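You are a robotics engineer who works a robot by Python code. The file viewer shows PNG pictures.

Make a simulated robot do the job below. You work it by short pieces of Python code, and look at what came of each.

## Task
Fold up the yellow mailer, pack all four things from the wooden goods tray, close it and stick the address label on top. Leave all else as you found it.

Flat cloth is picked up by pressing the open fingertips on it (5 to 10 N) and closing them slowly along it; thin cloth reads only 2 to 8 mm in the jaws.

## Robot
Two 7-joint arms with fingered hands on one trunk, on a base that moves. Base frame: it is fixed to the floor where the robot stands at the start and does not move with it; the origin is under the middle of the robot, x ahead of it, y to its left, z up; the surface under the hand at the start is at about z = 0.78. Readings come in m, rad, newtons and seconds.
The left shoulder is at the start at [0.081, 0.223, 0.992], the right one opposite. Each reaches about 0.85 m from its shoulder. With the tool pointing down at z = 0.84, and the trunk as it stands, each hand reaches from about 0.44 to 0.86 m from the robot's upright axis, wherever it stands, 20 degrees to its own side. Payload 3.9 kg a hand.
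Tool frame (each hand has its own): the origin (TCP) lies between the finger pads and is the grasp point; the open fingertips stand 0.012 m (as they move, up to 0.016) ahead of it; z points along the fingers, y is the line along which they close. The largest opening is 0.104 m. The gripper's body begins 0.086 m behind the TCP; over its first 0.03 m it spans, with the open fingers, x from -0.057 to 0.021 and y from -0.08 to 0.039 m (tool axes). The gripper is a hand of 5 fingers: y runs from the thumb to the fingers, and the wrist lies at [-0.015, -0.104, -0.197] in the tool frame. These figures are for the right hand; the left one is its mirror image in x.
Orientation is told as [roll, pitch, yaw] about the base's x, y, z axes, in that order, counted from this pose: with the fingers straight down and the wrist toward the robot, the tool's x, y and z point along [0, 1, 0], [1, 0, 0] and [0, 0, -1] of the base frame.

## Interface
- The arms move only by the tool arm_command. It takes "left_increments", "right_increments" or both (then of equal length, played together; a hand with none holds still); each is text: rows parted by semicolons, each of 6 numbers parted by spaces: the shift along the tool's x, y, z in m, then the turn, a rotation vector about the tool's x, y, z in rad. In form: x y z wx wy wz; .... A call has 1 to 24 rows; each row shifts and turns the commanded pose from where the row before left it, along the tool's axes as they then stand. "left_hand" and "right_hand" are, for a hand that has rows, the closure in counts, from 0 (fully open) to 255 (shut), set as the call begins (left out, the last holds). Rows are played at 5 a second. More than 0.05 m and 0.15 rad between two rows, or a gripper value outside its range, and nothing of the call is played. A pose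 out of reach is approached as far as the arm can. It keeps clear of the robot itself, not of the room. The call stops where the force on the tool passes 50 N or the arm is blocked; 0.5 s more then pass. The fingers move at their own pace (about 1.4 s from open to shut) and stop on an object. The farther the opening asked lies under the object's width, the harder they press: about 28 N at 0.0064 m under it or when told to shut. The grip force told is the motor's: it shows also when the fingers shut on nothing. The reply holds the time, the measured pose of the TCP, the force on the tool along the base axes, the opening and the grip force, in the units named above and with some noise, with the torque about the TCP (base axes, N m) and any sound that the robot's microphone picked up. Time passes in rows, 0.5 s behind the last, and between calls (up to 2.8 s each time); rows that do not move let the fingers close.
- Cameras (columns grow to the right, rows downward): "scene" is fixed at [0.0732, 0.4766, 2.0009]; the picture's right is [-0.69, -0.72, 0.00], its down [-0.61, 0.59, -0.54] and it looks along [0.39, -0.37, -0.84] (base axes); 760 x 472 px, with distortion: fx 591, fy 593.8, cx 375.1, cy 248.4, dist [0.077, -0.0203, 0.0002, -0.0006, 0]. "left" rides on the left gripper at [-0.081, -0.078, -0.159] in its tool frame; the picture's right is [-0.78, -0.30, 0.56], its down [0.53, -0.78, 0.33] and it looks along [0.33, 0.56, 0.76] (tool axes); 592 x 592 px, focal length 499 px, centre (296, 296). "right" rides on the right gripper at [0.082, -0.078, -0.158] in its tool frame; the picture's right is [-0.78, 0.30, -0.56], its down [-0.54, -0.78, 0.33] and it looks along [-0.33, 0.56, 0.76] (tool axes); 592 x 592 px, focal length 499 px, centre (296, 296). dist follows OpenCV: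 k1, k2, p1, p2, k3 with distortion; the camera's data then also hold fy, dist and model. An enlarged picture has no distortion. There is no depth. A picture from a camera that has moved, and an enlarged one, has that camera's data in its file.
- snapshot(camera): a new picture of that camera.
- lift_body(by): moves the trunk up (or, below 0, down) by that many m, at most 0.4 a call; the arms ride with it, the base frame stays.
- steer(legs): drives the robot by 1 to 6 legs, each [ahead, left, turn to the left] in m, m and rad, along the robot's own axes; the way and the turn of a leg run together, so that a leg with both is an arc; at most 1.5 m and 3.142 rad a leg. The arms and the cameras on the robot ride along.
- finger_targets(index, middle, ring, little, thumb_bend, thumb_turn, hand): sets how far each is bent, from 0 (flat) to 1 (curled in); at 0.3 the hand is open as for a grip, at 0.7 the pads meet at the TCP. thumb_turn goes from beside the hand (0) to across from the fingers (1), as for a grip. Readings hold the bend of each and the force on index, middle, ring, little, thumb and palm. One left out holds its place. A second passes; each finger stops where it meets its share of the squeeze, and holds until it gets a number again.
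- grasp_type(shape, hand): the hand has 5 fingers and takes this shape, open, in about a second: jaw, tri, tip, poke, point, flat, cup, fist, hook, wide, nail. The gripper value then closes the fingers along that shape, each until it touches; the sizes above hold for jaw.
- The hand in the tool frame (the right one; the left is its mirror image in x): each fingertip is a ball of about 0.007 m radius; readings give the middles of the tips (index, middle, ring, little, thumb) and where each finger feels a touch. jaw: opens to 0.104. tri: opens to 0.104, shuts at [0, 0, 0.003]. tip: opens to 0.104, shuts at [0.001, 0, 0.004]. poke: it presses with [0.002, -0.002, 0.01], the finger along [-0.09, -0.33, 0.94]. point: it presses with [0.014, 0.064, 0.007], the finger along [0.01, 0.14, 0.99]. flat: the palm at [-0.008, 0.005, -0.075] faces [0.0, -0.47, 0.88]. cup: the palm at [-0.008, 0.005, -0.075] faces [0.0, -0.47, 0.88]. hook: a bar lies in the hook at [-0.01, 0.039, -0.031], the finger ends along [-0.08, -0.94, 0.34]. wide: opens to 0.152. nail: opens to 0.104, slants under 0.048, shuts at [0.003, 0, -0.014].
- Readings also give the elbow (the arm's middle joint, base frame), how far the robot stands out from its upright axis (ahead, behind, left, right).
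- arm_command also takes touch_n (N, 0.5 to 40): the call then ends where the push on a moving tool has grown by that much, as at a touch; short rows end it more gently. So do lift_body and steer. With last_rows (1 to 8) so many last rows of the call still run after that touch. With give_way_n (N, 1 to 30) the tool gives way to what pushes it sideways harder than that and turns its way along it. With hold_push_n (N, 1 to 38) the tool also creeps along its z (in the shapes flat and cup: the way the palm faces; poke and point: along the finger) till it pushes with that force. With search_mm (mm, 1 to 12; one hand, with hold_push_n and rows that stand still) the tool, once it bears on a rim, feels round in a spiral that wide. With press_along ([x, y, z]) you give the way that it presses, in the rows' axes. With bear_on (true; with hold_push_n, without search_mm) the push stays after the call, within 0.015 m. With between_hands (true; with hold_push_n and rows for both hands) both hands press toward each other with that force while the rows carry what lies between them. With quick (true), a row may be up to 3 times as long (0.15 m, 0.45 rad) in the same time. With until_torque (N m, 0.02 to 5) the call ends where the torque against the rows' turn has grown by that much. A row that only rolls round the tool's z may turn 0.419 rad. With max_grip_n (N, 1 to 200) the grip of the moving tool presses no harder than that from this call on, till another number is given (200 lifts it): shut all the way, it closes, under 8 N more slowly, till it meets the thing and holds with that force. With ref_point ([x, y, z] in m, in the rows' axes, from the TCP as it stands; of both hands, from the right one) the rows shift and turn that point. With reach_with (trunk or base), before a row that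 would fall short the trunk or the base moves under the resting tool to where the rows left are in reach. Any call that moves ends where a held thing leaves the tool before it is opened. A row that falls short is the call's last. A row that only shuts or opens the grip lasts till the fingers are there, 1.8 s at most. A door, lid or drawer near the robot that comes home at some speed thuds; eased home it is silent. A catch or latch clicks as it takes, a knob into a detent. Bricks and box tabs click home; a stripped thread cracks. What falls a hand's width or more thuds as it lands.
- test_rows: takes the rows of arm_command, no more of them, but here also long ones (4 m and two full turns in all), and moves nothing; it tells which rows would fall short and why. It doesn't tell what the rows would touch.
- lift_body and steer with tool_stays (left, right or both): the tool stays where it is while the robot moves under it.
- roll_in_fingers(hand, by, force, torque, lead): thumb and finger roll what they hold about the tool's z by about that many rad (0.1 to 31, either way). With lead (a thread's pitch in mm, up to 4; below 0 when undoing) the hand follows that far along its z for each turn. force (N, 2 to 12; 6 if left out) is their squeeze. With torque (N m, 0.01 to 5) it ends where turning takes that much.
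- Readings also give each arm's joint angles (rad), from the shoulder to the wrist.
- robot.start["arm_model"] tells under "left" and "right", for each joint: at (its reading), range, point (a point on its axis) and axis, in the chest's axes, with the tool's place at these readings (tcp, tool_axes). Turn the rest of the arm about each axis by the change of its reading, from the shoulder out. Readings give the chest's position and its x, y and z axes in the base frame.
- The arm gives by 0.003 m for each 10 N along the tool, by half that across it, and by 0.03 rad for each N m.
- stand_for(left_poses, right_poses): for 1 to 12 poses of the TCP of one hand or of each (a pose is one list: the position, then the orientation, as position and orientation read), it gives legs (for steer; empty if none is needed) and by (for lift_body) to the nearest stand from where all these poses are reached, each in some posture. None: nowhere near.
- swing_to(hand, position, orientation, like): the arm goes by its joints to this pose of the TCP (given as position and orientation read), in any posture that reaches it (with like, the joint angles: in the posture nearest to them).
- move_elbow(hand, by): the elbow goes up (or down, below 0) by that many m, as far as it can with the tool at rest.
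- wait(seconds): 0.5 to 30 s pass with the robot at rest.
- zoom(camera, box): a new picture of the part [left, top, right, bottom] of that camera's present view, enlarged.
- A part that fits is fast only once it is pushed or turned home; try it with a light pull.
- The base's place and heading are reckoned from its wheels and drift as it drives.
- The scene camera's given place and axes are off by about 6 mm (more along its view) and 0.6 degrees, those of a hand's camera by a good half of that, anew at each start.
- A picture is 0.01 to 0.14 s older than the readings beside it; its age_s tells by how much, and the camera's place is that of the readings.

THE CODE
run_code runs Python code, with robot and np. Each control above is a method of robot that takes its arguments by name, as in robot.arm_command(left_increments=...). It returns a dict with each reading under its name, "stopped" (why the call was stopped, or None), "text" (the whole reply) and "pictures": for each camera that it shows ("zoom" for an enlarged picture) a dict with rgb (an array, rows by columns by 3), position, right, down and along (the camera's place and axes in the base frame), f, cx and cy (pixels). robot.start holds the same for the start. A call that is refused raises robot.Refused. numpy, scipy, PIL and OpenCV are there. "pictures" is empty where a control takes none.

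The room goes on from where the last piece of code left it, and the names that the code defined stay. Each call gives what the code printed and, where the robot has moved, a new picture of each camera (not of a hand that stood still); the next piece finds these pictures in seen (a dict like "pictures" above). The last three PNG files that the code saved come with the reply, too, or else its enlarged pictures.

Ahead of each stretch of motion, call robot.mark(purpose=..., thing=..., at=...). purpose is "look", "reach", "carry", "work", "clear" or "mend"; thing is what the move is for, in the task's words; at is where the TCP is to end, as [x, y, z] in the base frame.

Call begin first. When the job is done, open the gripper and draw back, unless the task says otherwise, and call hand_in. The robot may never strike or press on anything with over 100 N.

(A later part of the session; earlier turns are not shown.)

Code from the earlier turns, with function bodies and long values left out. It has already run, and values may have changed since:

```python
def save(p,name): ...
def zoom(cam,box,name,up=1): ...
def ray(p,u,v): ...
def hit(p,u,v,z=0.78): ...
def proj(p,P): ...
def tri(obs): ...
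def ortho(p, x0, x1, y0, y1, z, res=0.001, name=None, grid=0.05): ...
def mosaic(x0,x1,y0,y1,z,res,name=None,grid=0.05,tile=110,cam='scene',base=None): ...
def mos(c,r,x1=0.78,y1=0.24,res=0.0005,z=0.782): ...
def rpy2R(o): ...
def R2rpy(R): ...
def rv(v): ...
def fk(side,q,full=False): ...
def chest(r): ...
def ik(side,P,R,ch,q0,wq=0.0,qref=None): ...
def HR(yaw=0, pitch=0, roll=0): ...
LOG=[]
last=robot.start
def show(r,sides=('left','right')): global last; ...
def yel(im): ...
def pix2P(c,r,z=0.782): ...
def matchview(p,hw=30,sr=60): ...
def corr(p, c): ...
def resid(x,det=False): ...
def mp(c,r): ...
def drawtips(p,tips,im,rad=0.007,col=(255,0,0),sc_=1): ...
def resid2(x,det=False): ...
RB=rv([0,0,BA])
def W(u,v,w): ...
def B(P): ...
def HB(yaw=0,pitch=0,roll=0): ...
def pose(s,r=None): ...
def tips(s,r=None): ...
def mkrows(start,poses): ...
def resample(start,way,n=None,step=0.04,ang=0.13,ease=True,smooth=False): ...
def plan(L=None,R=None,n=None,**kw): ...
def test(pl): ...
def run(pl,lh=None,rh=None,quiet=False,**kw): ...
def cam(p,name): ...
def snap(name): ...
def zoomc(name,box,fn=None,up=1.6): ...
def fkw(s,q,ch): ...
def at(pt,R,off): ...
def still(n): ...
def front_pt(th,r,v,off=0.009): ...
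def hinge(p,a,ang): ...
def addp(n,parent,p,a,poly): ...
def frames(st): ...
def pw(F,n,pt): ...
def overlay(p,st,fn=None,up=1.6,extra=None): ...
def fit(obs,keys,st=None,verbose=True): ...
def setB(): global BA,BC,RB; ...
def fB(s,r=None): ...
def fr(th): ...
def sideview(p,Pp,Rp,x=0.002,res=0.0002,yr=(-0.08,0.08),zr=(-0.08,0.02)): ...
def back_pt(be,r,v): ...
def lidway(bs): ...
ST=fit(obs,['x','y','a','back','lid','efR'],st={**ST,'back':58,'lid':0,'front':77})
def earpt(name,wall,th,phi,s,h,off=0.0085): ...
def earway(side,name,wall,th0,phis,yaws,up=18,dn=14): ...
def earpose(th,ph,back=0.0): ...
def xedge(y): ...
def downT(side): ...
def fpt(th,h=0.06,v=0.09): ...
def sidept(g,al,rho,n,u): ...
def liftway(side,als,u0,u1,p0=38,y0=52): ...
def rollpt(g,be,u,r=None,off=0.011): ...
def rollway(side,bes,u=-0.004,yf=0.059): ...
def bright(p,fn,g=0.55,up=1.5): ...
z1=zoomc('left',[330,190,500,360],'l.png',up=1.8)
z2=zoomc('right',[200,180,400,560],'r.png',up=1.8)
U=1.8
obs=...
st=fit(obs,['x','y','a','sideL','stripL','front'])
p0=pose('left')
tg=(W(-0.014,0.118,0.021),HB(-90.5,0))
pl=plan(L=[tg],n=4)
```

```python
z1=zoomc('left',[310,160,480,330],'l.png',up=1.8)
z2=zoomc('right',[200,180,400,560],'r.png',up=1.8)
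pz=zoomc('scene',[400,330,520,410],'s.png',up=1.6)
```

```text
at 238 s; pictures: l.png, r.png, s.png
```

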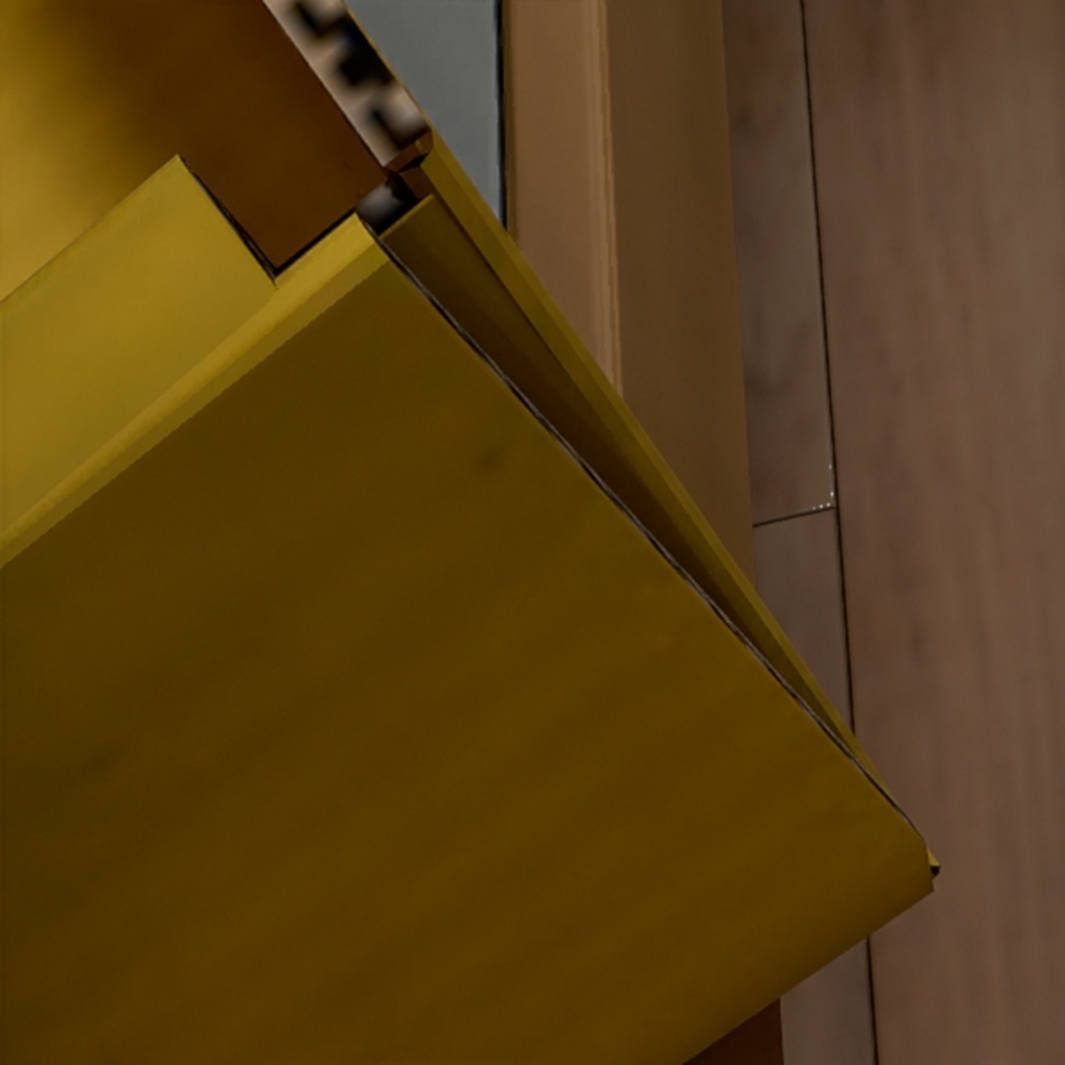

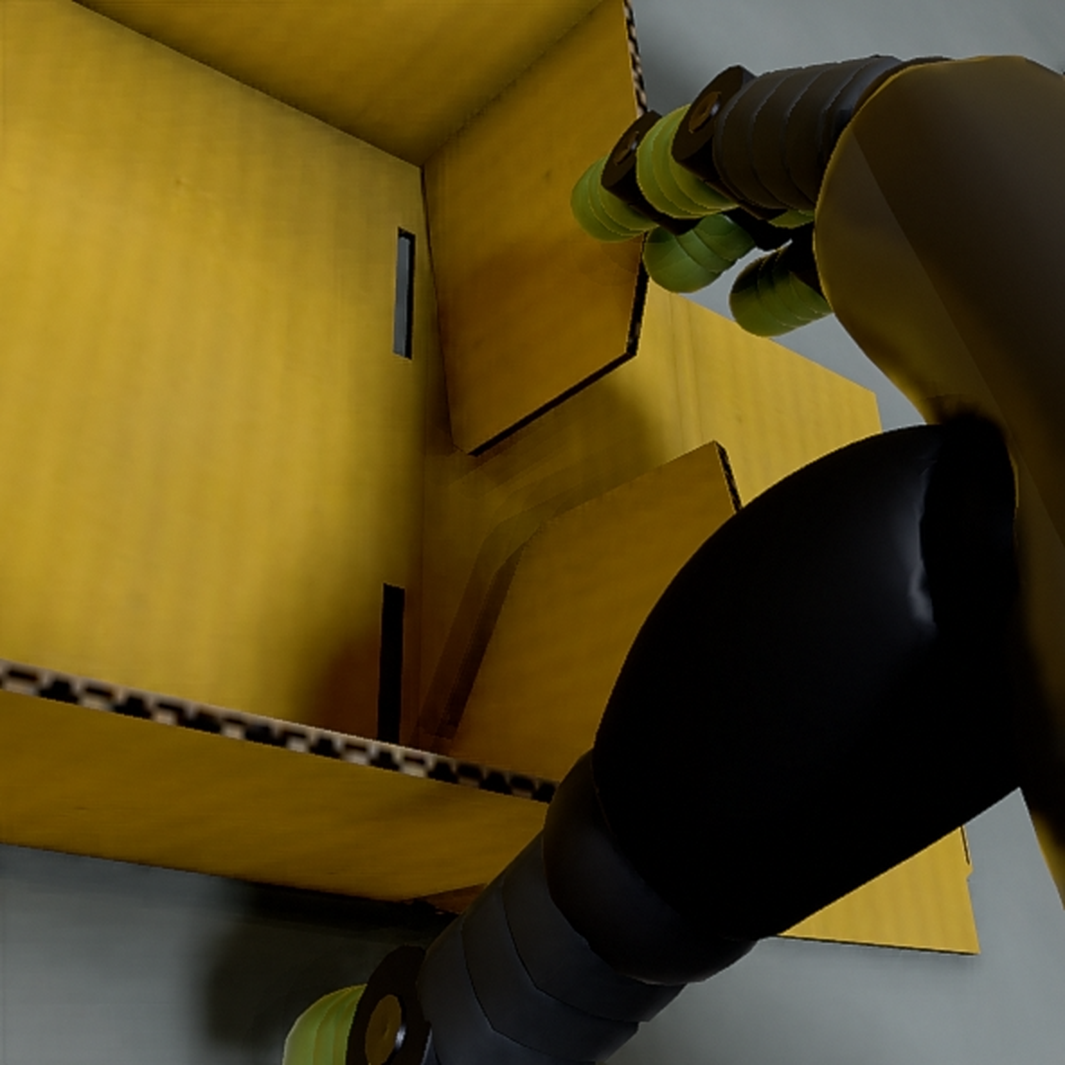

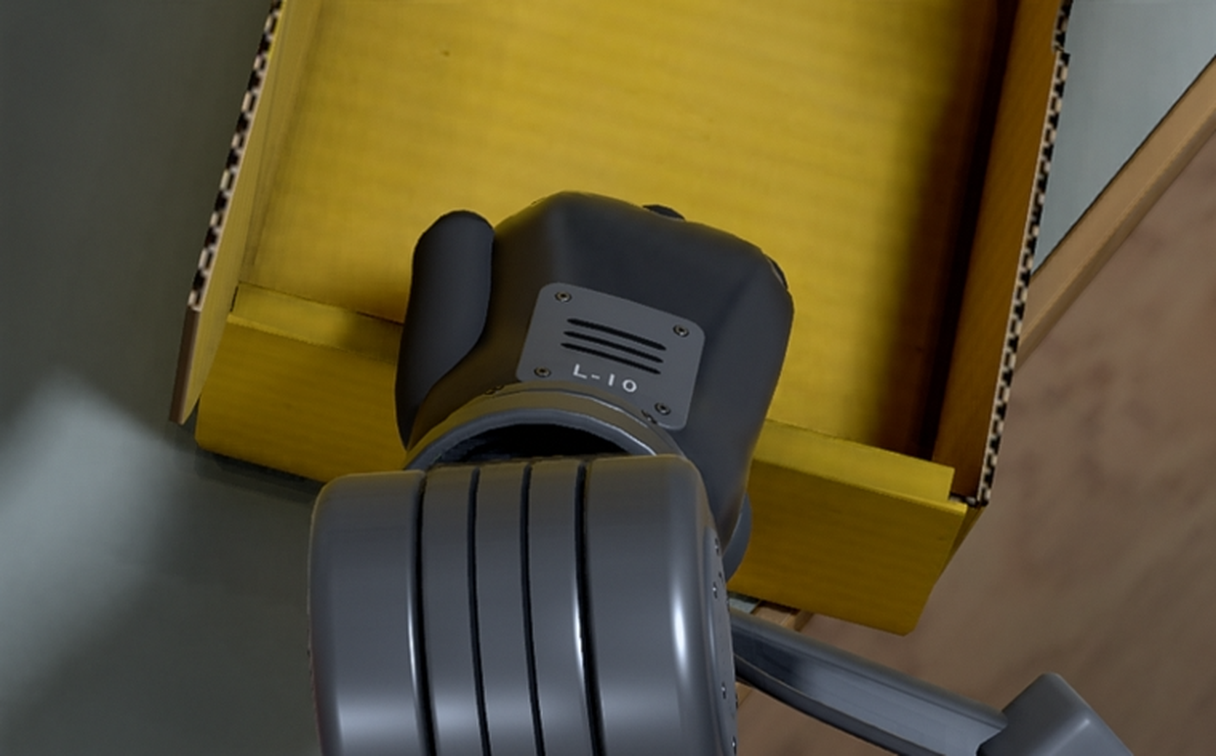

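```python
robot.mark(purpose='work',thing='left inner wall of the yellow mailer: press it down so the tabs click',at=[float(x) for x in pose('left')[0]-np.array([0,0,0.004])])
r=show(robot.arm_command(left_increments=still(7),hold_push_n=18),sides=['left'])
print(fB('left'),fB('right'),last['left_gripper_force']); print(B(tips('left')),last['left_touch'])
z1=zoomc('left',[310,160,480,330],'l.png',up=1.8)
```

```text
>> left joints allow a turn about the tool's z of : [2.967, -1.571]
left t=239.8 P [0.2636 0.0608 0.7943] rpy [  0.5  -0.2 -62.6] F [-4.0, 2.7, 18.5] w 0.0116 ff [15.3, 6.0, 2.2, 0.5, 28.1, 0.1]
[ 0.5  2.5 14. ] [-0.2 -0.1  0.1] 27.7
[[-0.0208  0.1054  0.0118]
 [-0.0033  0.1059  0.0125]
 [ 0.0134  0.1075  0.0173]
 [ 0.0282  0.1083  0.0272]
 [-0.0152  0.124   0.0155]] [[-0.0078, 0.0092, 0.0028], [0.0104, 0.0066, 0.0034], [0.0281, 0.0062, -0.0012], [0.0422, 0.0045, -0.0124], [-0.0021, -0.0011, -0.0001]]
at 240 s; pictures: scene, left, l.png
```

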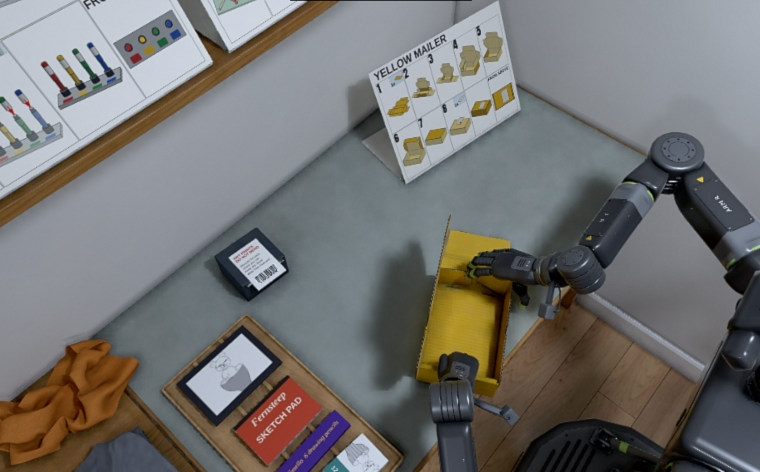

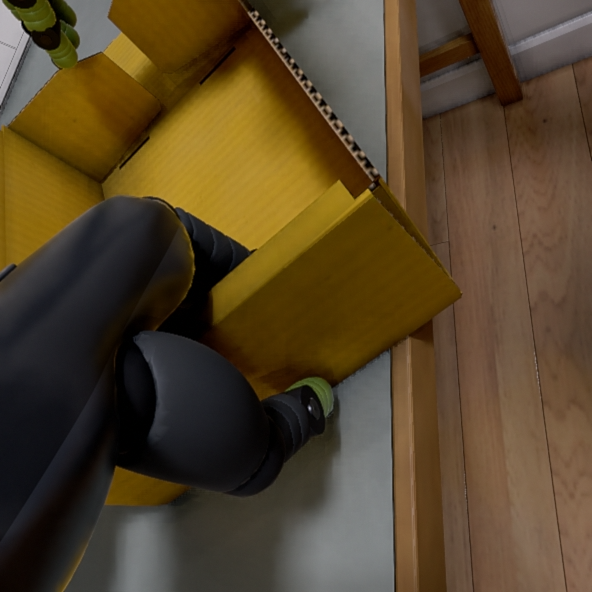

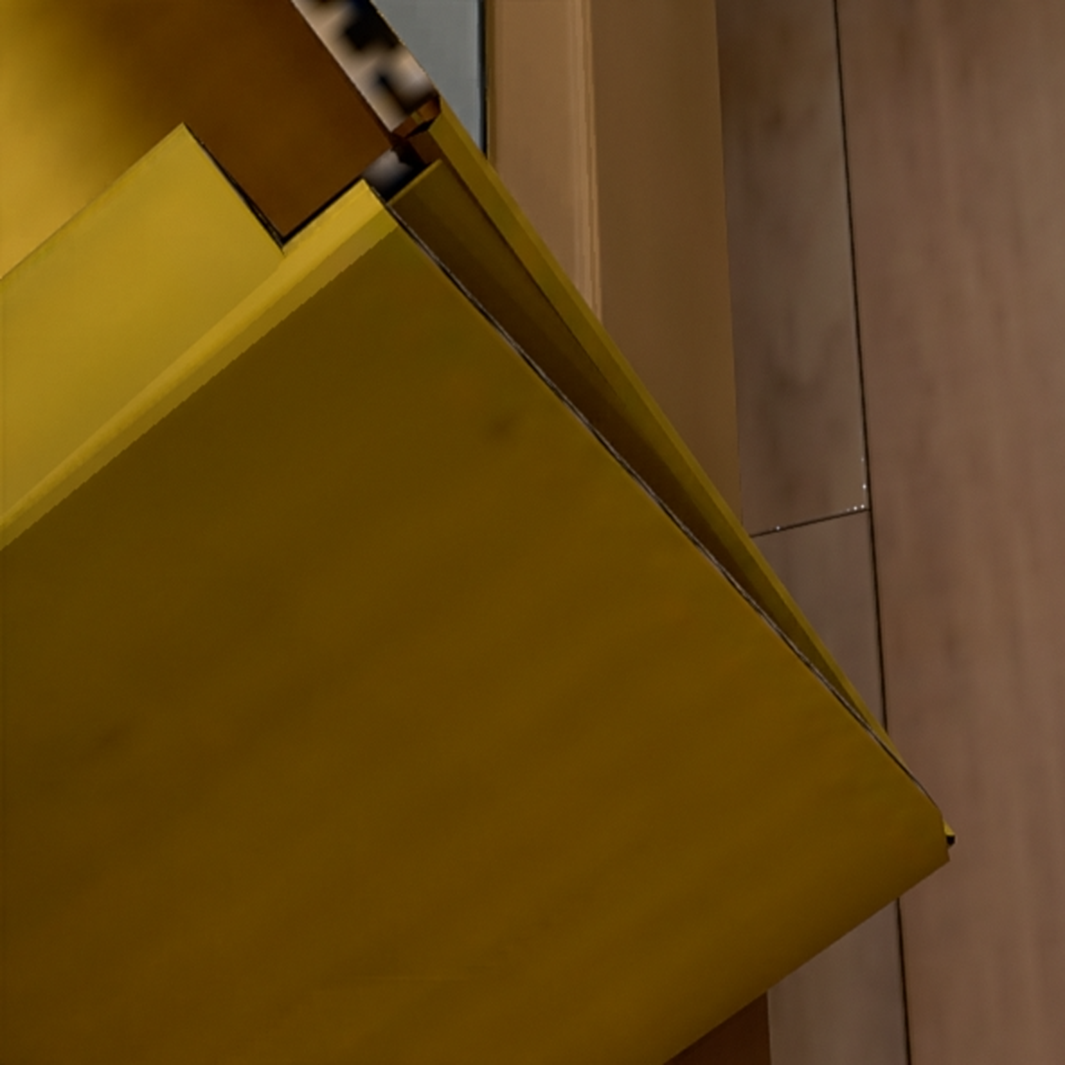

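```python
for l in LOG[-4:]:
    print([k for k in l if not k.startswith(('left_','right_'))])
print(LOG[-1]['text'][-900:])
print([ (i,l['clock'],[x for x in l['text'].split('\n') if 'sound' in x.lower() or 'click' in x.lower() or 'thud' in x.lower()]) for i,l in enumerate(LOG) if 'text' in l and any(w in l['text'].lower() for w in ('sound','click','thud'))])
z2=zoomc('right',[150,130,450,560],'r.png',up=1.8)
pz=zoomc('scene',[390,200,570,420],'s.png',up=1.6)
```

```text
['stopped', 'text', 'clock', "left joints allow a turn about the tool's z of", 'trunk travel left (down, up)', 'robot x, y, heading', 'stands out', 'chest position', 'chest axes', 'stopped in row 3 (right hand)']
['stopped', 'text', 'clock', "left joints allow a turn about the tool's z of", 'trunk travel left (down, up)', 'robot x, y, heading', 'stands out', 'chest position', 'chest axes']
['stopped', 'text', 'clock', "left joints allow a turn about the tool's z of", 'trunk travel left (down, up)', 'robot x, y, heading', 'stands out', 'chest position', 'chest axes']
['stopped', 'text', 'clock', "left joints allow a turn about the tool's z of", 'trunk travel left (down, up)', 'robot x, y, heading', 'stands out', 'chest position', 'chest axes']
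 -0.178, 0.275]
right_contact_force: [-0.3, -0.7, 1.1]
right_mean force: [-0.18, -0.17, 0.09]
right_wrist_torque: [0.0, 0.01, 0.0]
right_gripper_width: 0.1184
right_gripper_force: 0.0
right_shape: wide
right_bend: [0.27, 0.26, 0.26, 0.21, 0.06, 0.97]
right_finger forces: [0.0, 0.1, 0.0, 0.0, 0.0, 0.0]
right_fingertips: [[0.0059, 0.0651, -0.0013], [-0.0107, 0.0657, -0.0002], [-0.0273, 0.0656, -0.0041], [-0.0425, 0.0637, -0.025], [0.0, -0.0676, -0.0026]]
right_joint angles: [1.773, 0.634, -1.742, 2.162, 0.681, -1.353, 1.557]
right_elbow: [0.2329, -0.4953, 1.0633]
left joints allow a turn about the tool's z of: [2.967, -1.571]
trunk travel left (down, up): [-0.179, 0.213]
robot x, y, heading: [-0.154, -0.1477, 0.147]
stands out: [0.578, 0.423, 0.518, 0.468]
chest position: [-0.1384, -0.1434, 1.0607]
chest axes: [[0.9766, 0.1427, -0.1609], [-0.1447, 0.9895, -0.0005], [0.1592, 0.0237, 0.987]]
[]
at 240 s; pictures: r.png, s.png
```

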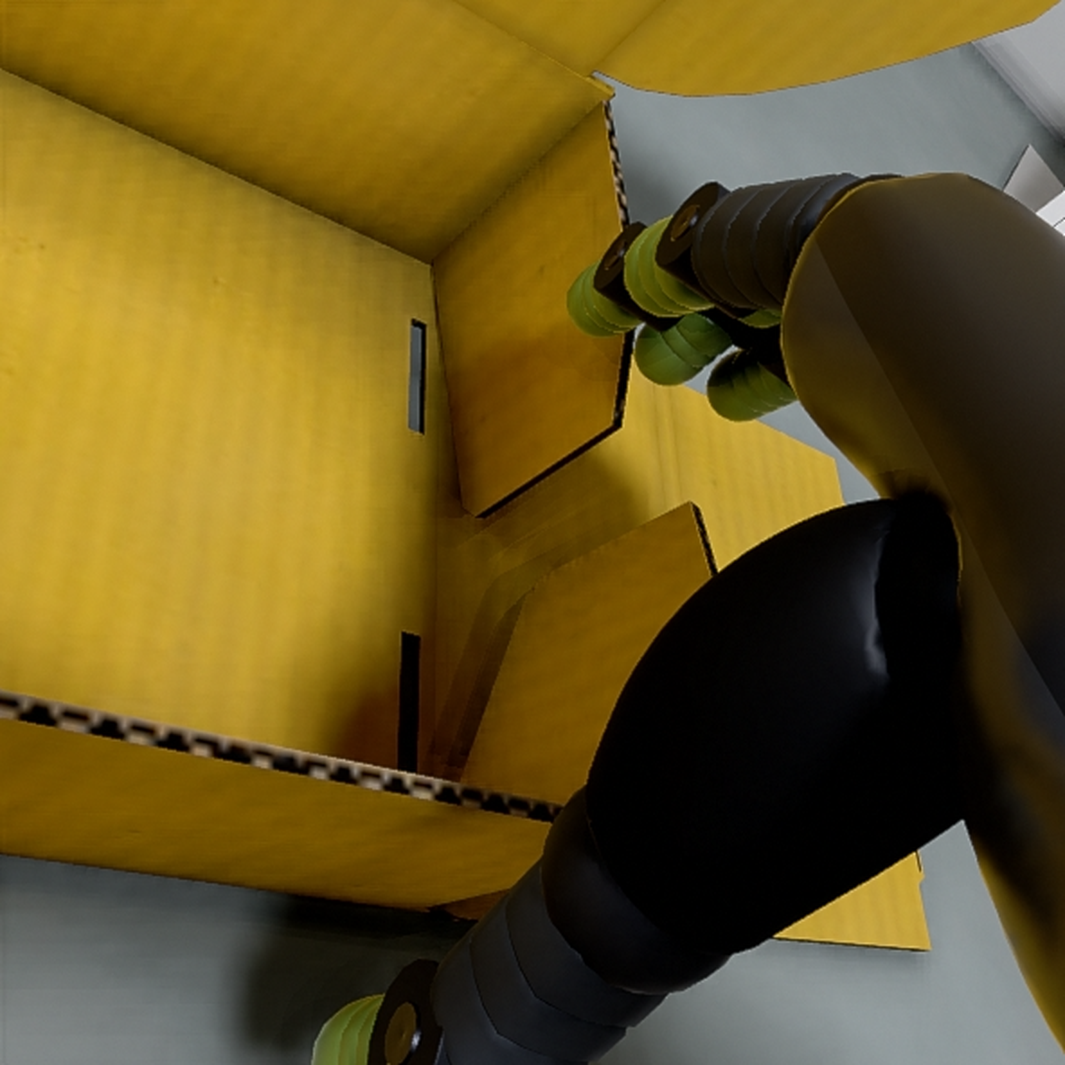

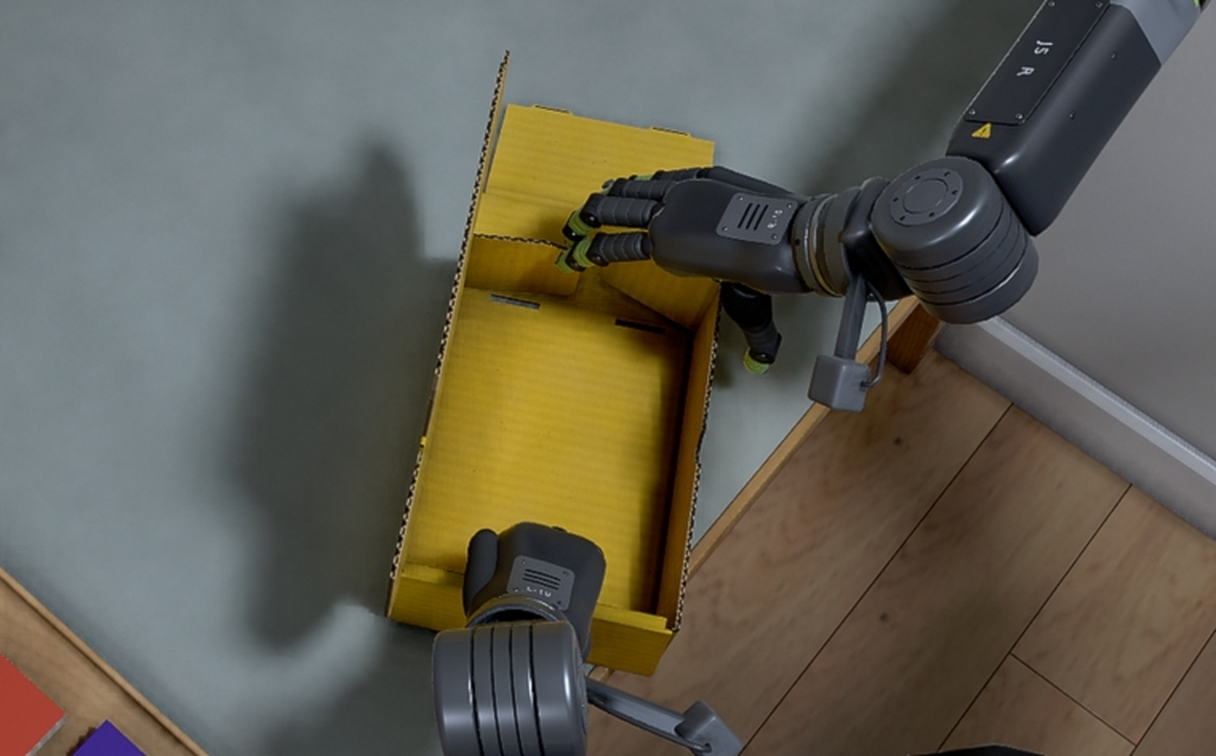

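```python
U=1.8
obs=[(z1,'sideL',(-0.0803,0.1215,0.0),(948/U,852/U)),(z1,'sideL',(-0.0803,0.195,0.0),(392/U,210/U)),
     (z1,'stripL',(-0.0765,0.2013,0.0),(192/U,132/U)),(z1,'stripL',(-0.0767,0.1955,0.0),(283/U,245/U)),
     (z2,'floor',(0.058,-0.1127),(411/U,318/U)),(z2,'floor',(0.0265,-0.1127),(409/U,430/U)),(z2,'floor',(-0.0265,-0.1127),(401/U,631/U)),
     (z1,'front',(-0.152,0.118,0.0),(438/U,92/U)),(z2,'back',(0.153,-0.118),(610/U,95/U)),(z2,'ebR',(0.1345,-0.1926),(614/U,424/U)),(z2,'efR',(-0.1345,-0.1926),(692/U,502/U))]
st=fit(obs,['x','y','a','sideL','stripL','front','back','ebR','efR'])
ST.update(st); setB()
print(B(pose('left')[0]),B(tips('left')))
robot.mark(purpose='work',thing='left inner wall of the yellow mailer: ease the pinch to check the tabs',at=[float(x) for x in pose('left')[0]])
r=show(robot.arm_command(left_increments='0 0 -0.001 0 0 0; 0 0 -0.001 0 0 0; '+still(3),left_hand=205),sides=['left'])
print(fB('left'),fB('right'),last['left_gripper_force']); print(B(tips('left')),last['left_touch'])
z1=zoomc('left',[310,160,480,330],'l.png',up=1.8)
```

```text
{'x': 0.3384, 'y': -0.0354, 'a': 32.5427, 'sideL': 90.7421, 'stripL': 49.9143, 'front': 87.5546, 'back': 92.5113, 'ebR': 81.7856, 'efR': 70.7524} res mm [ 1.5 -0.1 -0.2  0.1 -0.  -0.   0.2 -0.1  0.7 -0.2  0.6 -1.5  1.3  0.7  1.6  2.1  1.5 -1.1 -0.2  0.6  0.1 -0.2]
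[-0.0113  0.1213  0.0153] [[-0.0199  0.1093  0.0118]
 [-0.0024  0.1083  0.0125]
 [ 0.0143  0.1084  0.0173]
 [ 0.0292  0.1079  0.0272]
 [-0.0128  0.1273  0.0155]]
  >> left joints allow a turn about the tool's z of : [2.967, -1.571]
left t=241.8 P [0.2645 0.0606 0.7933] rpy [  0.5  -0.2 -62.6] F [0.2, 3.3, 10.6] w 0.0221 ff [10.3, 1.0, 0.1, 0.0, 0.0, 0.0]
[ 2.   1.3 11. ] [ 0.2  0.1 -0.2] 0.1
[[-0.0201  0.1057  0.0111]
 [-0.0027  0.1044  0.0116]
 [ 0.0151  0.1037  0.0145]
 [ 0.0304  0.1038  0.0267]
 [-0.0118  0.131   0.0141]] [[-0.0108, 0.0144, 0.0097], [0.0061, 0.0127, 0.0119], None, None, None]
at 242 s; pictures: scene, left, l.png
```

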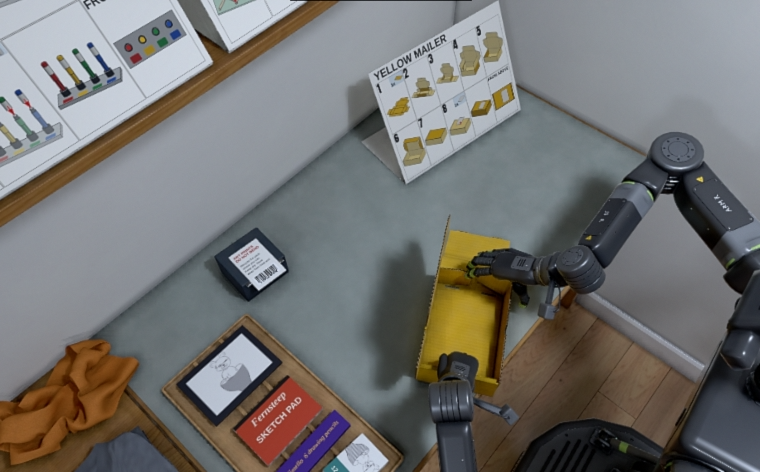

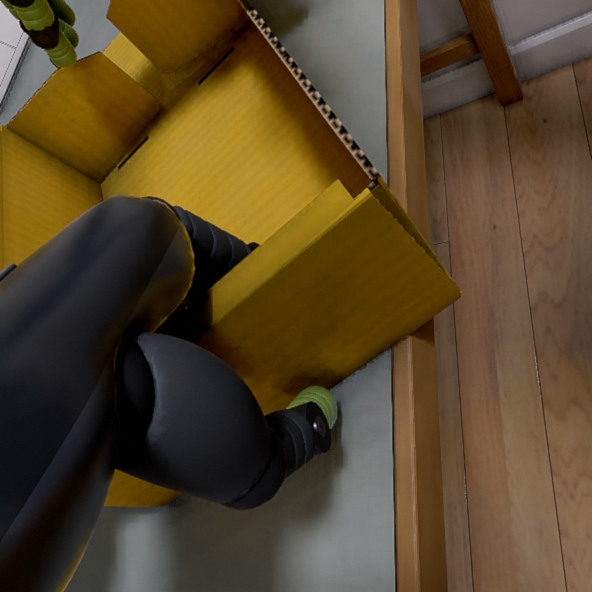

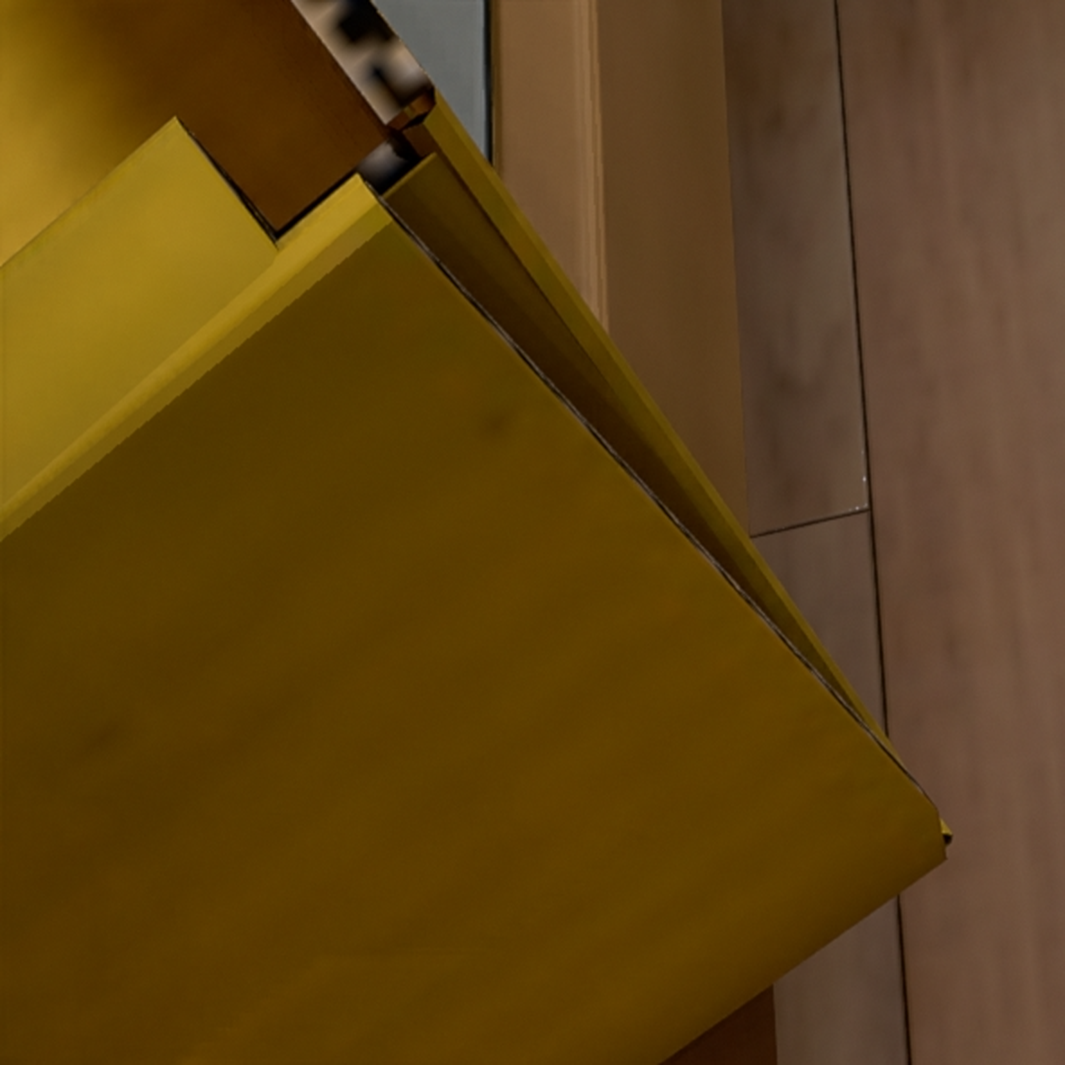

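```python
r=show(robot.arm_command(left_increments='0 0 -0.005 0 0 0; 0 0 -0.005 0 0 0; '+still(3)),sides=['left'])
print(fB('left'),fB('right'),last['left_gripper_force']); print(B(pose('left')[0]),B(tips('left')),last['left_touch'])
z1=zoomc('left',[310,160,480,330],'l.png',up=1.8)
```

```text
>> left joints allow a turn about the tool's z of : [2.967, -1.571]
left t=243.3 P [0.2638 0.0587 0.7985] rpy [  0.2   0.2 -62.6] F [-0.1, -0.3, 0.2] w 0.0193 ff [2.5, 0.3, 0.2, 0.0, 3.1, 0.1]
[ 0.1 -0.2 -0.1] [-0.1  0.2  0.2] 4.2
[-0.0123  0.1195  0.0195] [[-0.0191  0.1055  0.0157]
 [-0.0026  0.1034  0.0164]
 [ 0.0136  0.1047  0.0194]
 [ 0.0292  0.1012  0.0319]
 [-0.0127  0.128   0.0192]] [[-0.0066, 0.0105, 0.002], [0.0099, 0.0083, 0.0028], None, None, [0.0003, -0.0022, 0.0005]]
at 243 s; pictures: scene, left, l.png
```

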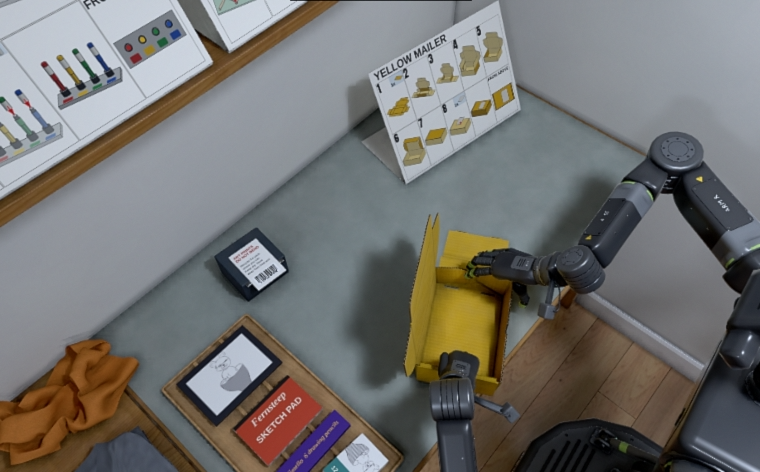

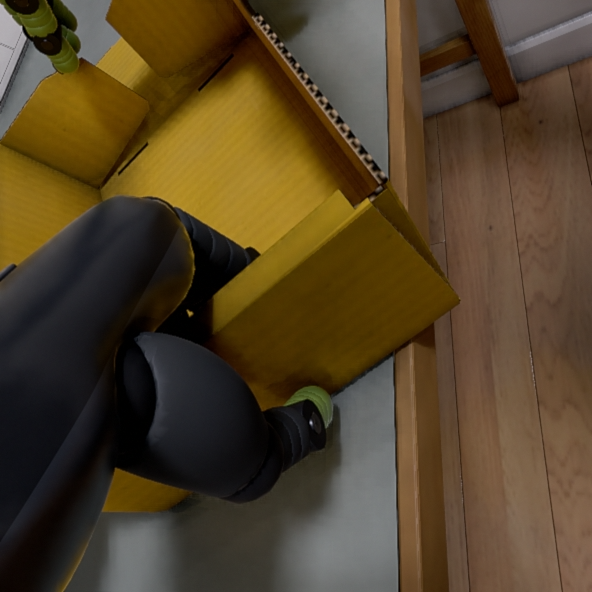

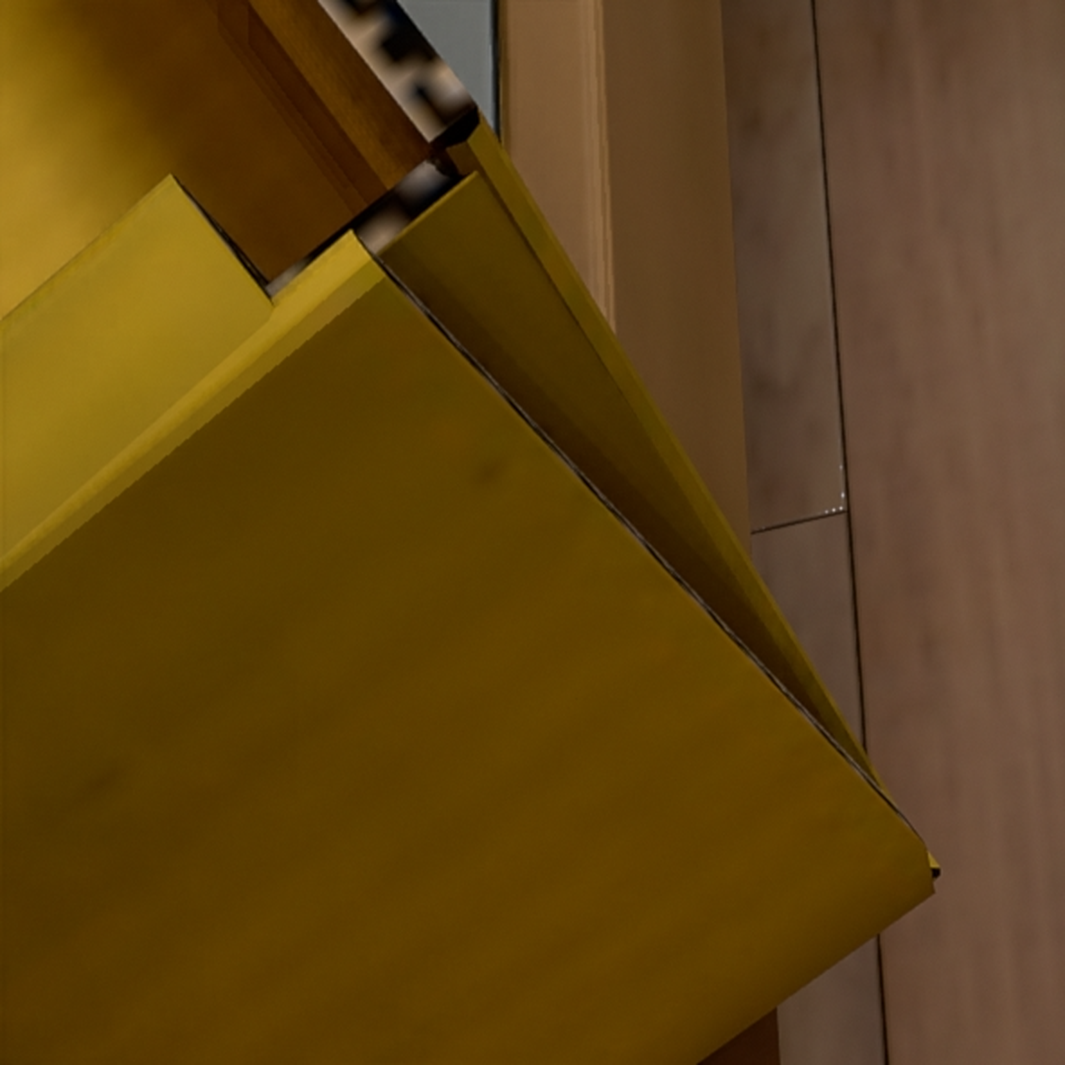

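```python
P0,R0_=pose('left')
yaw0=np.degrees(np.arctan2((RB.T@R0_)[1,1],(RB.T@R0_)[0,1])); print(yaw0)
tg=(P0+np.array([0,0,0.0005]),HB(yaw0,10,20))
pl=plan(L=[tg],n=8)
test(pl)
robot.mark(purpose='work',thing='left side wall of the yellow mailer: bring the palm onto its top',at=[float(x) for x in tg[0]])
r=run(pl,touch_n=5)
print(fB('left'),fB('right'),last['left_gripper_force']); print(B(tips('left')),last['left_touch'],last['left_wrist_torque'])
```

```text
-95.16701780295288
every row is in reach
left fingertips at the last pose, as now bent (base frame): [[0.267, 0.044, 0.795], [0.28, 0.052, 0.802], [0.291, 0.063, 0.809], [0.299, 0.069, 0.826], [0.258, 0.072, 0.794]]
  >> left joints allow a turn about the tool's z of : [4.189, -2.094]
left t=245.5 P [0.2632 0.06   0.797 ] rpy [ 19.8  -9.8 -62.9] F [0.1, -1.2, 0.8] w 0.0148 ff [0.4, 0.2, 0.7, 0.5, 1.5, 0.1]
   left B [-0.0121  0.1209  0.018 ] err mm [-0.6  1.3 -2. ] deg 0.4 q [ 0.58  0.87 -0.5   2.26  1.04 -1.09 -0.43] elbow [-0.0624, 0.3357, 0.8609]
[-0.6 -1.1  0.8] [ 0.5 -0.1  0.1] 0.6
[[-0.0179  0.1061  0.0141]
 [-0.0023  0.106   0.0198]
 [ 0.0132  0.1085  0.0285]
 [ 0.0233  0.1105  0.0453]
 [-0.0102  0.1362  0.0122]] [[-0.0063, 0.0085, 0.004], None, [0.0272, 0.0077, -0.0003], [0.042, 0.0066, -0.0133], [-0.0003, -0.0092, 0.0033]] [0.0, 0.05, -0.05]
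at 245 s; pictures: scene, left
```

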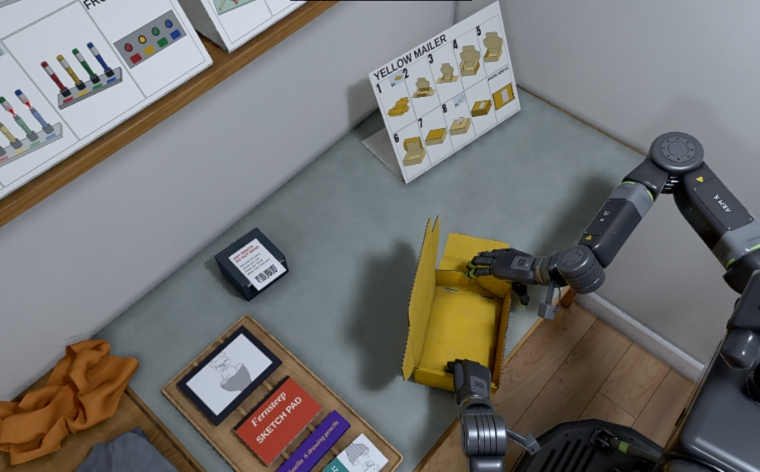

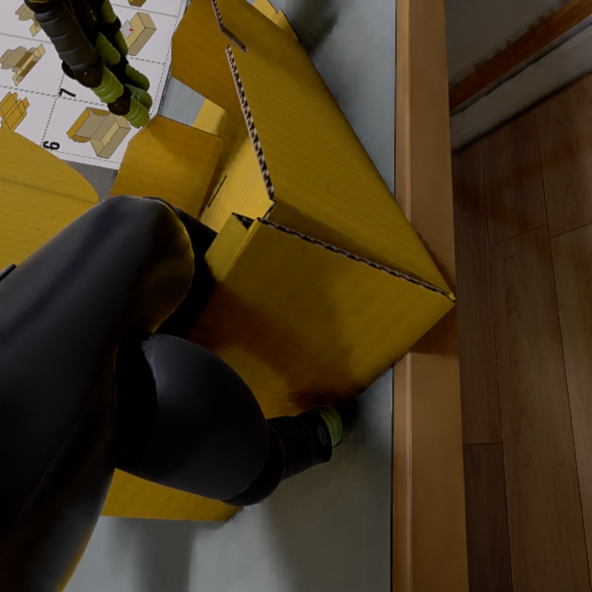

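```python
z1=zoomc('left',[170,170,330,330],'l.png',up=1.8)
bright(z1,'l.png',0.6,1.8)
z2=zoomc('right',[150,130,450,560],'r.png',up=1.8)
pz=zoomc('scene',[395,320,525,410],'s.png',up=1.6)
print(last['left_bend'],last['left_fingertips'])
```

```text
[0.64, 0.65, 0.66, 0.68, 0.64, 1.0] [[-0.0063, 0.0144, 0.0046], [0.0103, 0.014, 0.0043], [0.0277, 0.0116, 0.0008], [0.0428, 0.0115, -0.0119], [-0.0007, -0.0162, 0.003]]
at 245 s; pictures: l.png, r.png, s.png
```

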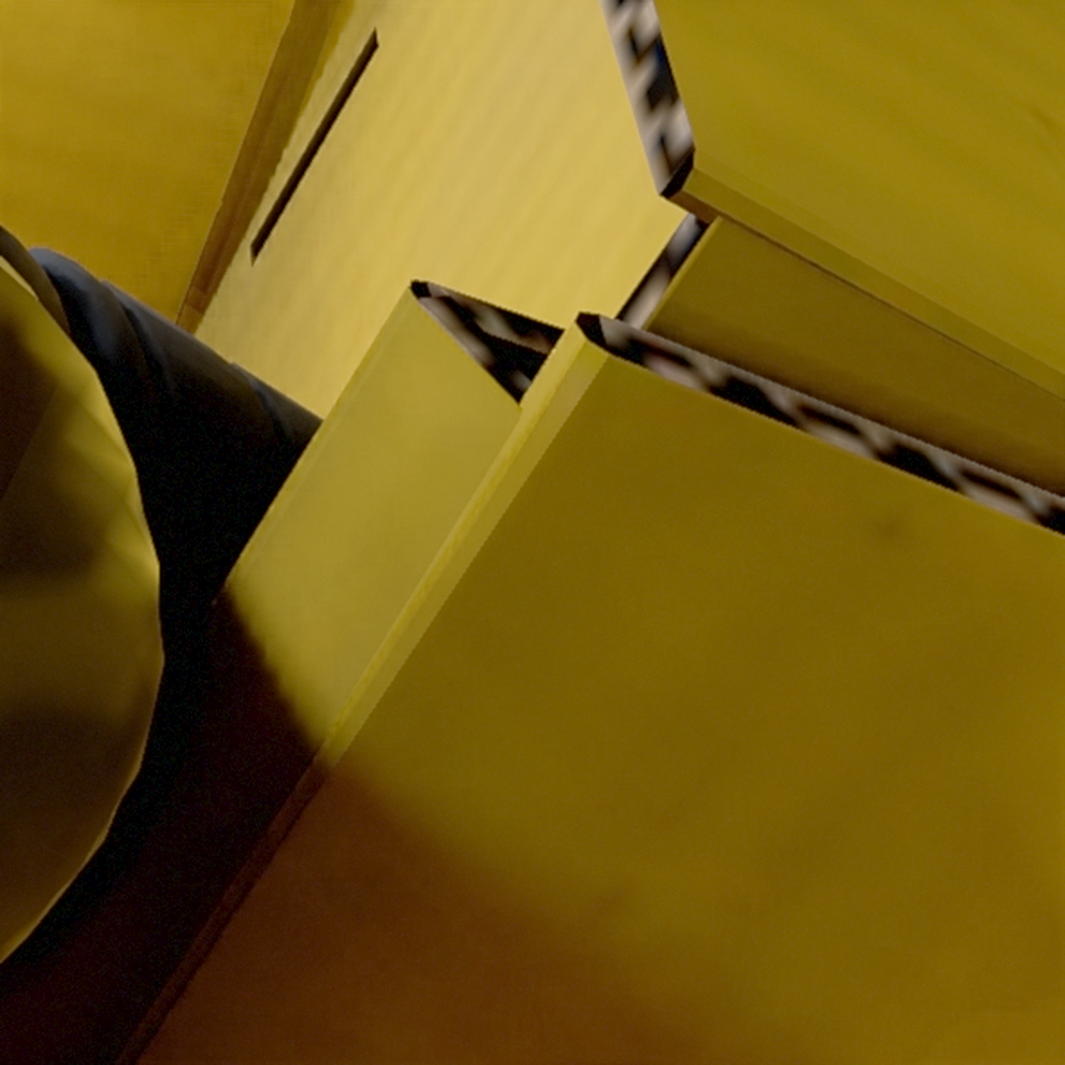

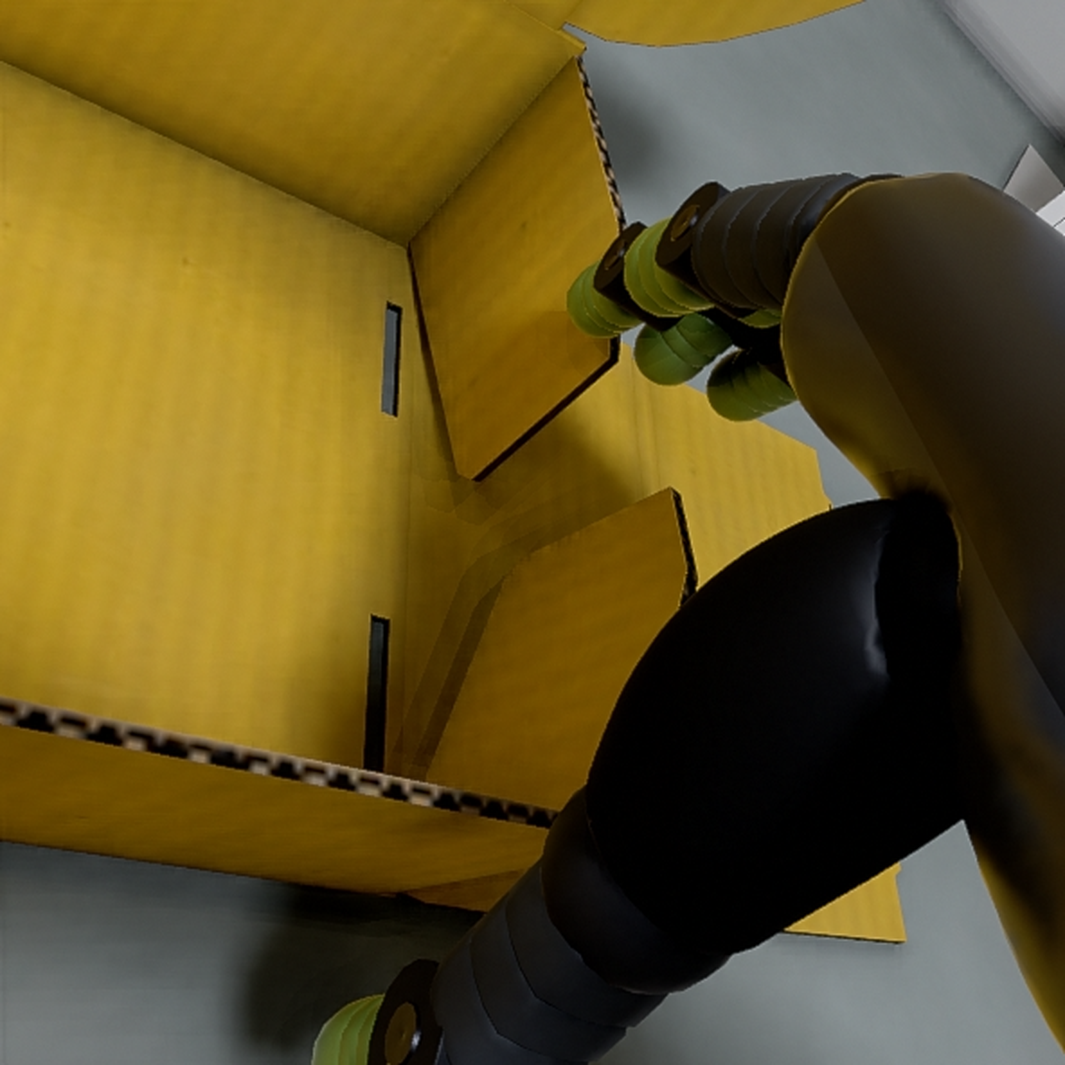

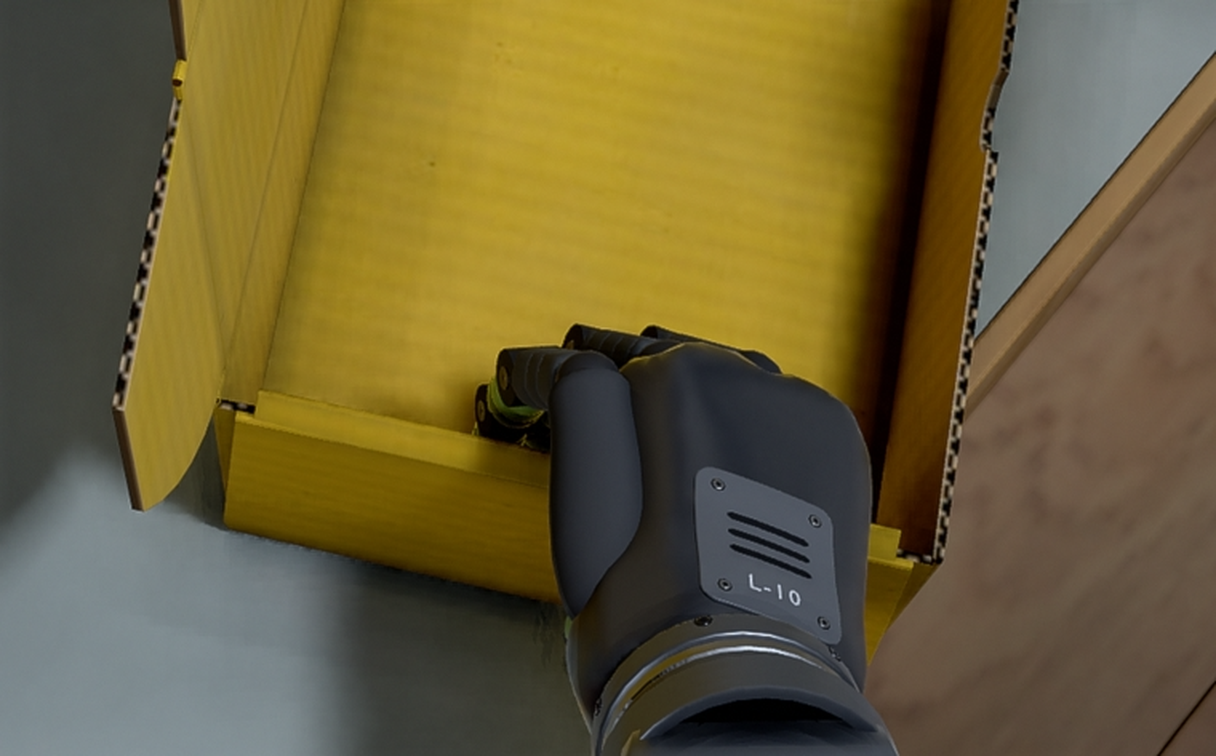

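```python
U=1.8
obs=[(z1,'sideL',(-0.0803,0.195,0.0),(592/U,330/U)),
     (z1,'stripL',(-0.0765,0.2013,0.0),(420/U,290/U)),(z1,'stripL',(-0.0767,0.1955,0.0),(526/U,398/U)),
     (z2,'floor',(0.058,-0.1127),(387/U,301/U)),(z2,'floor',(0.0265,-0.1127),(381/U,412/U)),(z2,'floor',(-0.0265,-0.1127),(371/U,614/U)),
     (z1,'front',(-0.152,0.118,0.0),(688/U,165/U)),(z2,'back',(0.153,-0.118),(585/U,48/U)),
     (pz,'sideL',(0.0803,0.1215,0.0),(224/1.6,526/1.6)),(seen['left'] if False else cam(seen['left'],'left'),'sideL',(-0.0803,0.1215,0.0),(453,301))]
st=fit(obs,['x','y','a','sideL','stripL','front','back'])
overlay(z1,{**st,'innerL':178-st['stripL']},'l.png',up=1.8)
F=frames(st); P,R=pose('left')
for u in (-0.0765,-0.06,-0.04,-0.02,0,0.02): print(u,(pw(F,'stripL',(u,0.2013,0))-P)@R, B(pw(F,'stripL',(u,0.2013,0))))
```

```text
{'x': 0.337, 'y': -0.0269, 'a': 32.4048, 'sideL': 90.0492, 'stripL': 64.631, 'front': 85.9009, 'back': 86.7043} res mm [-0.4  0.7 -0.2 -0.  -1.2 -0.3  0.4 -0.1  0.7 -1.2  1.   0.8  1.5  1.2  0.8 -0.1  0.6  0.9  1.3 -0.1]
-0.0765 [-0.0364  0.0143 -0.078 ] [-0.0728  0.123   0.0806]
-0.06 [-0.0209  0.0128 -0.0727] [-0.0563  0.123   0.0806]
-0.04 [-0.002   0.0109 -0.0662] [-0.0363  0.1229  0.0806]
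-0.02 [ 0.0168  0.0091 -0.0597] [-0.0163  0.1229  0.0806]
0 [ 0.0357  0.0073 -0.0533] [0.0037 0.1228 0.0806]
0.02 [ 0.0545  0.0055 -0.0468] [0.0237 0.1228 0.0806]
at 245 s; pictures: l.png
```

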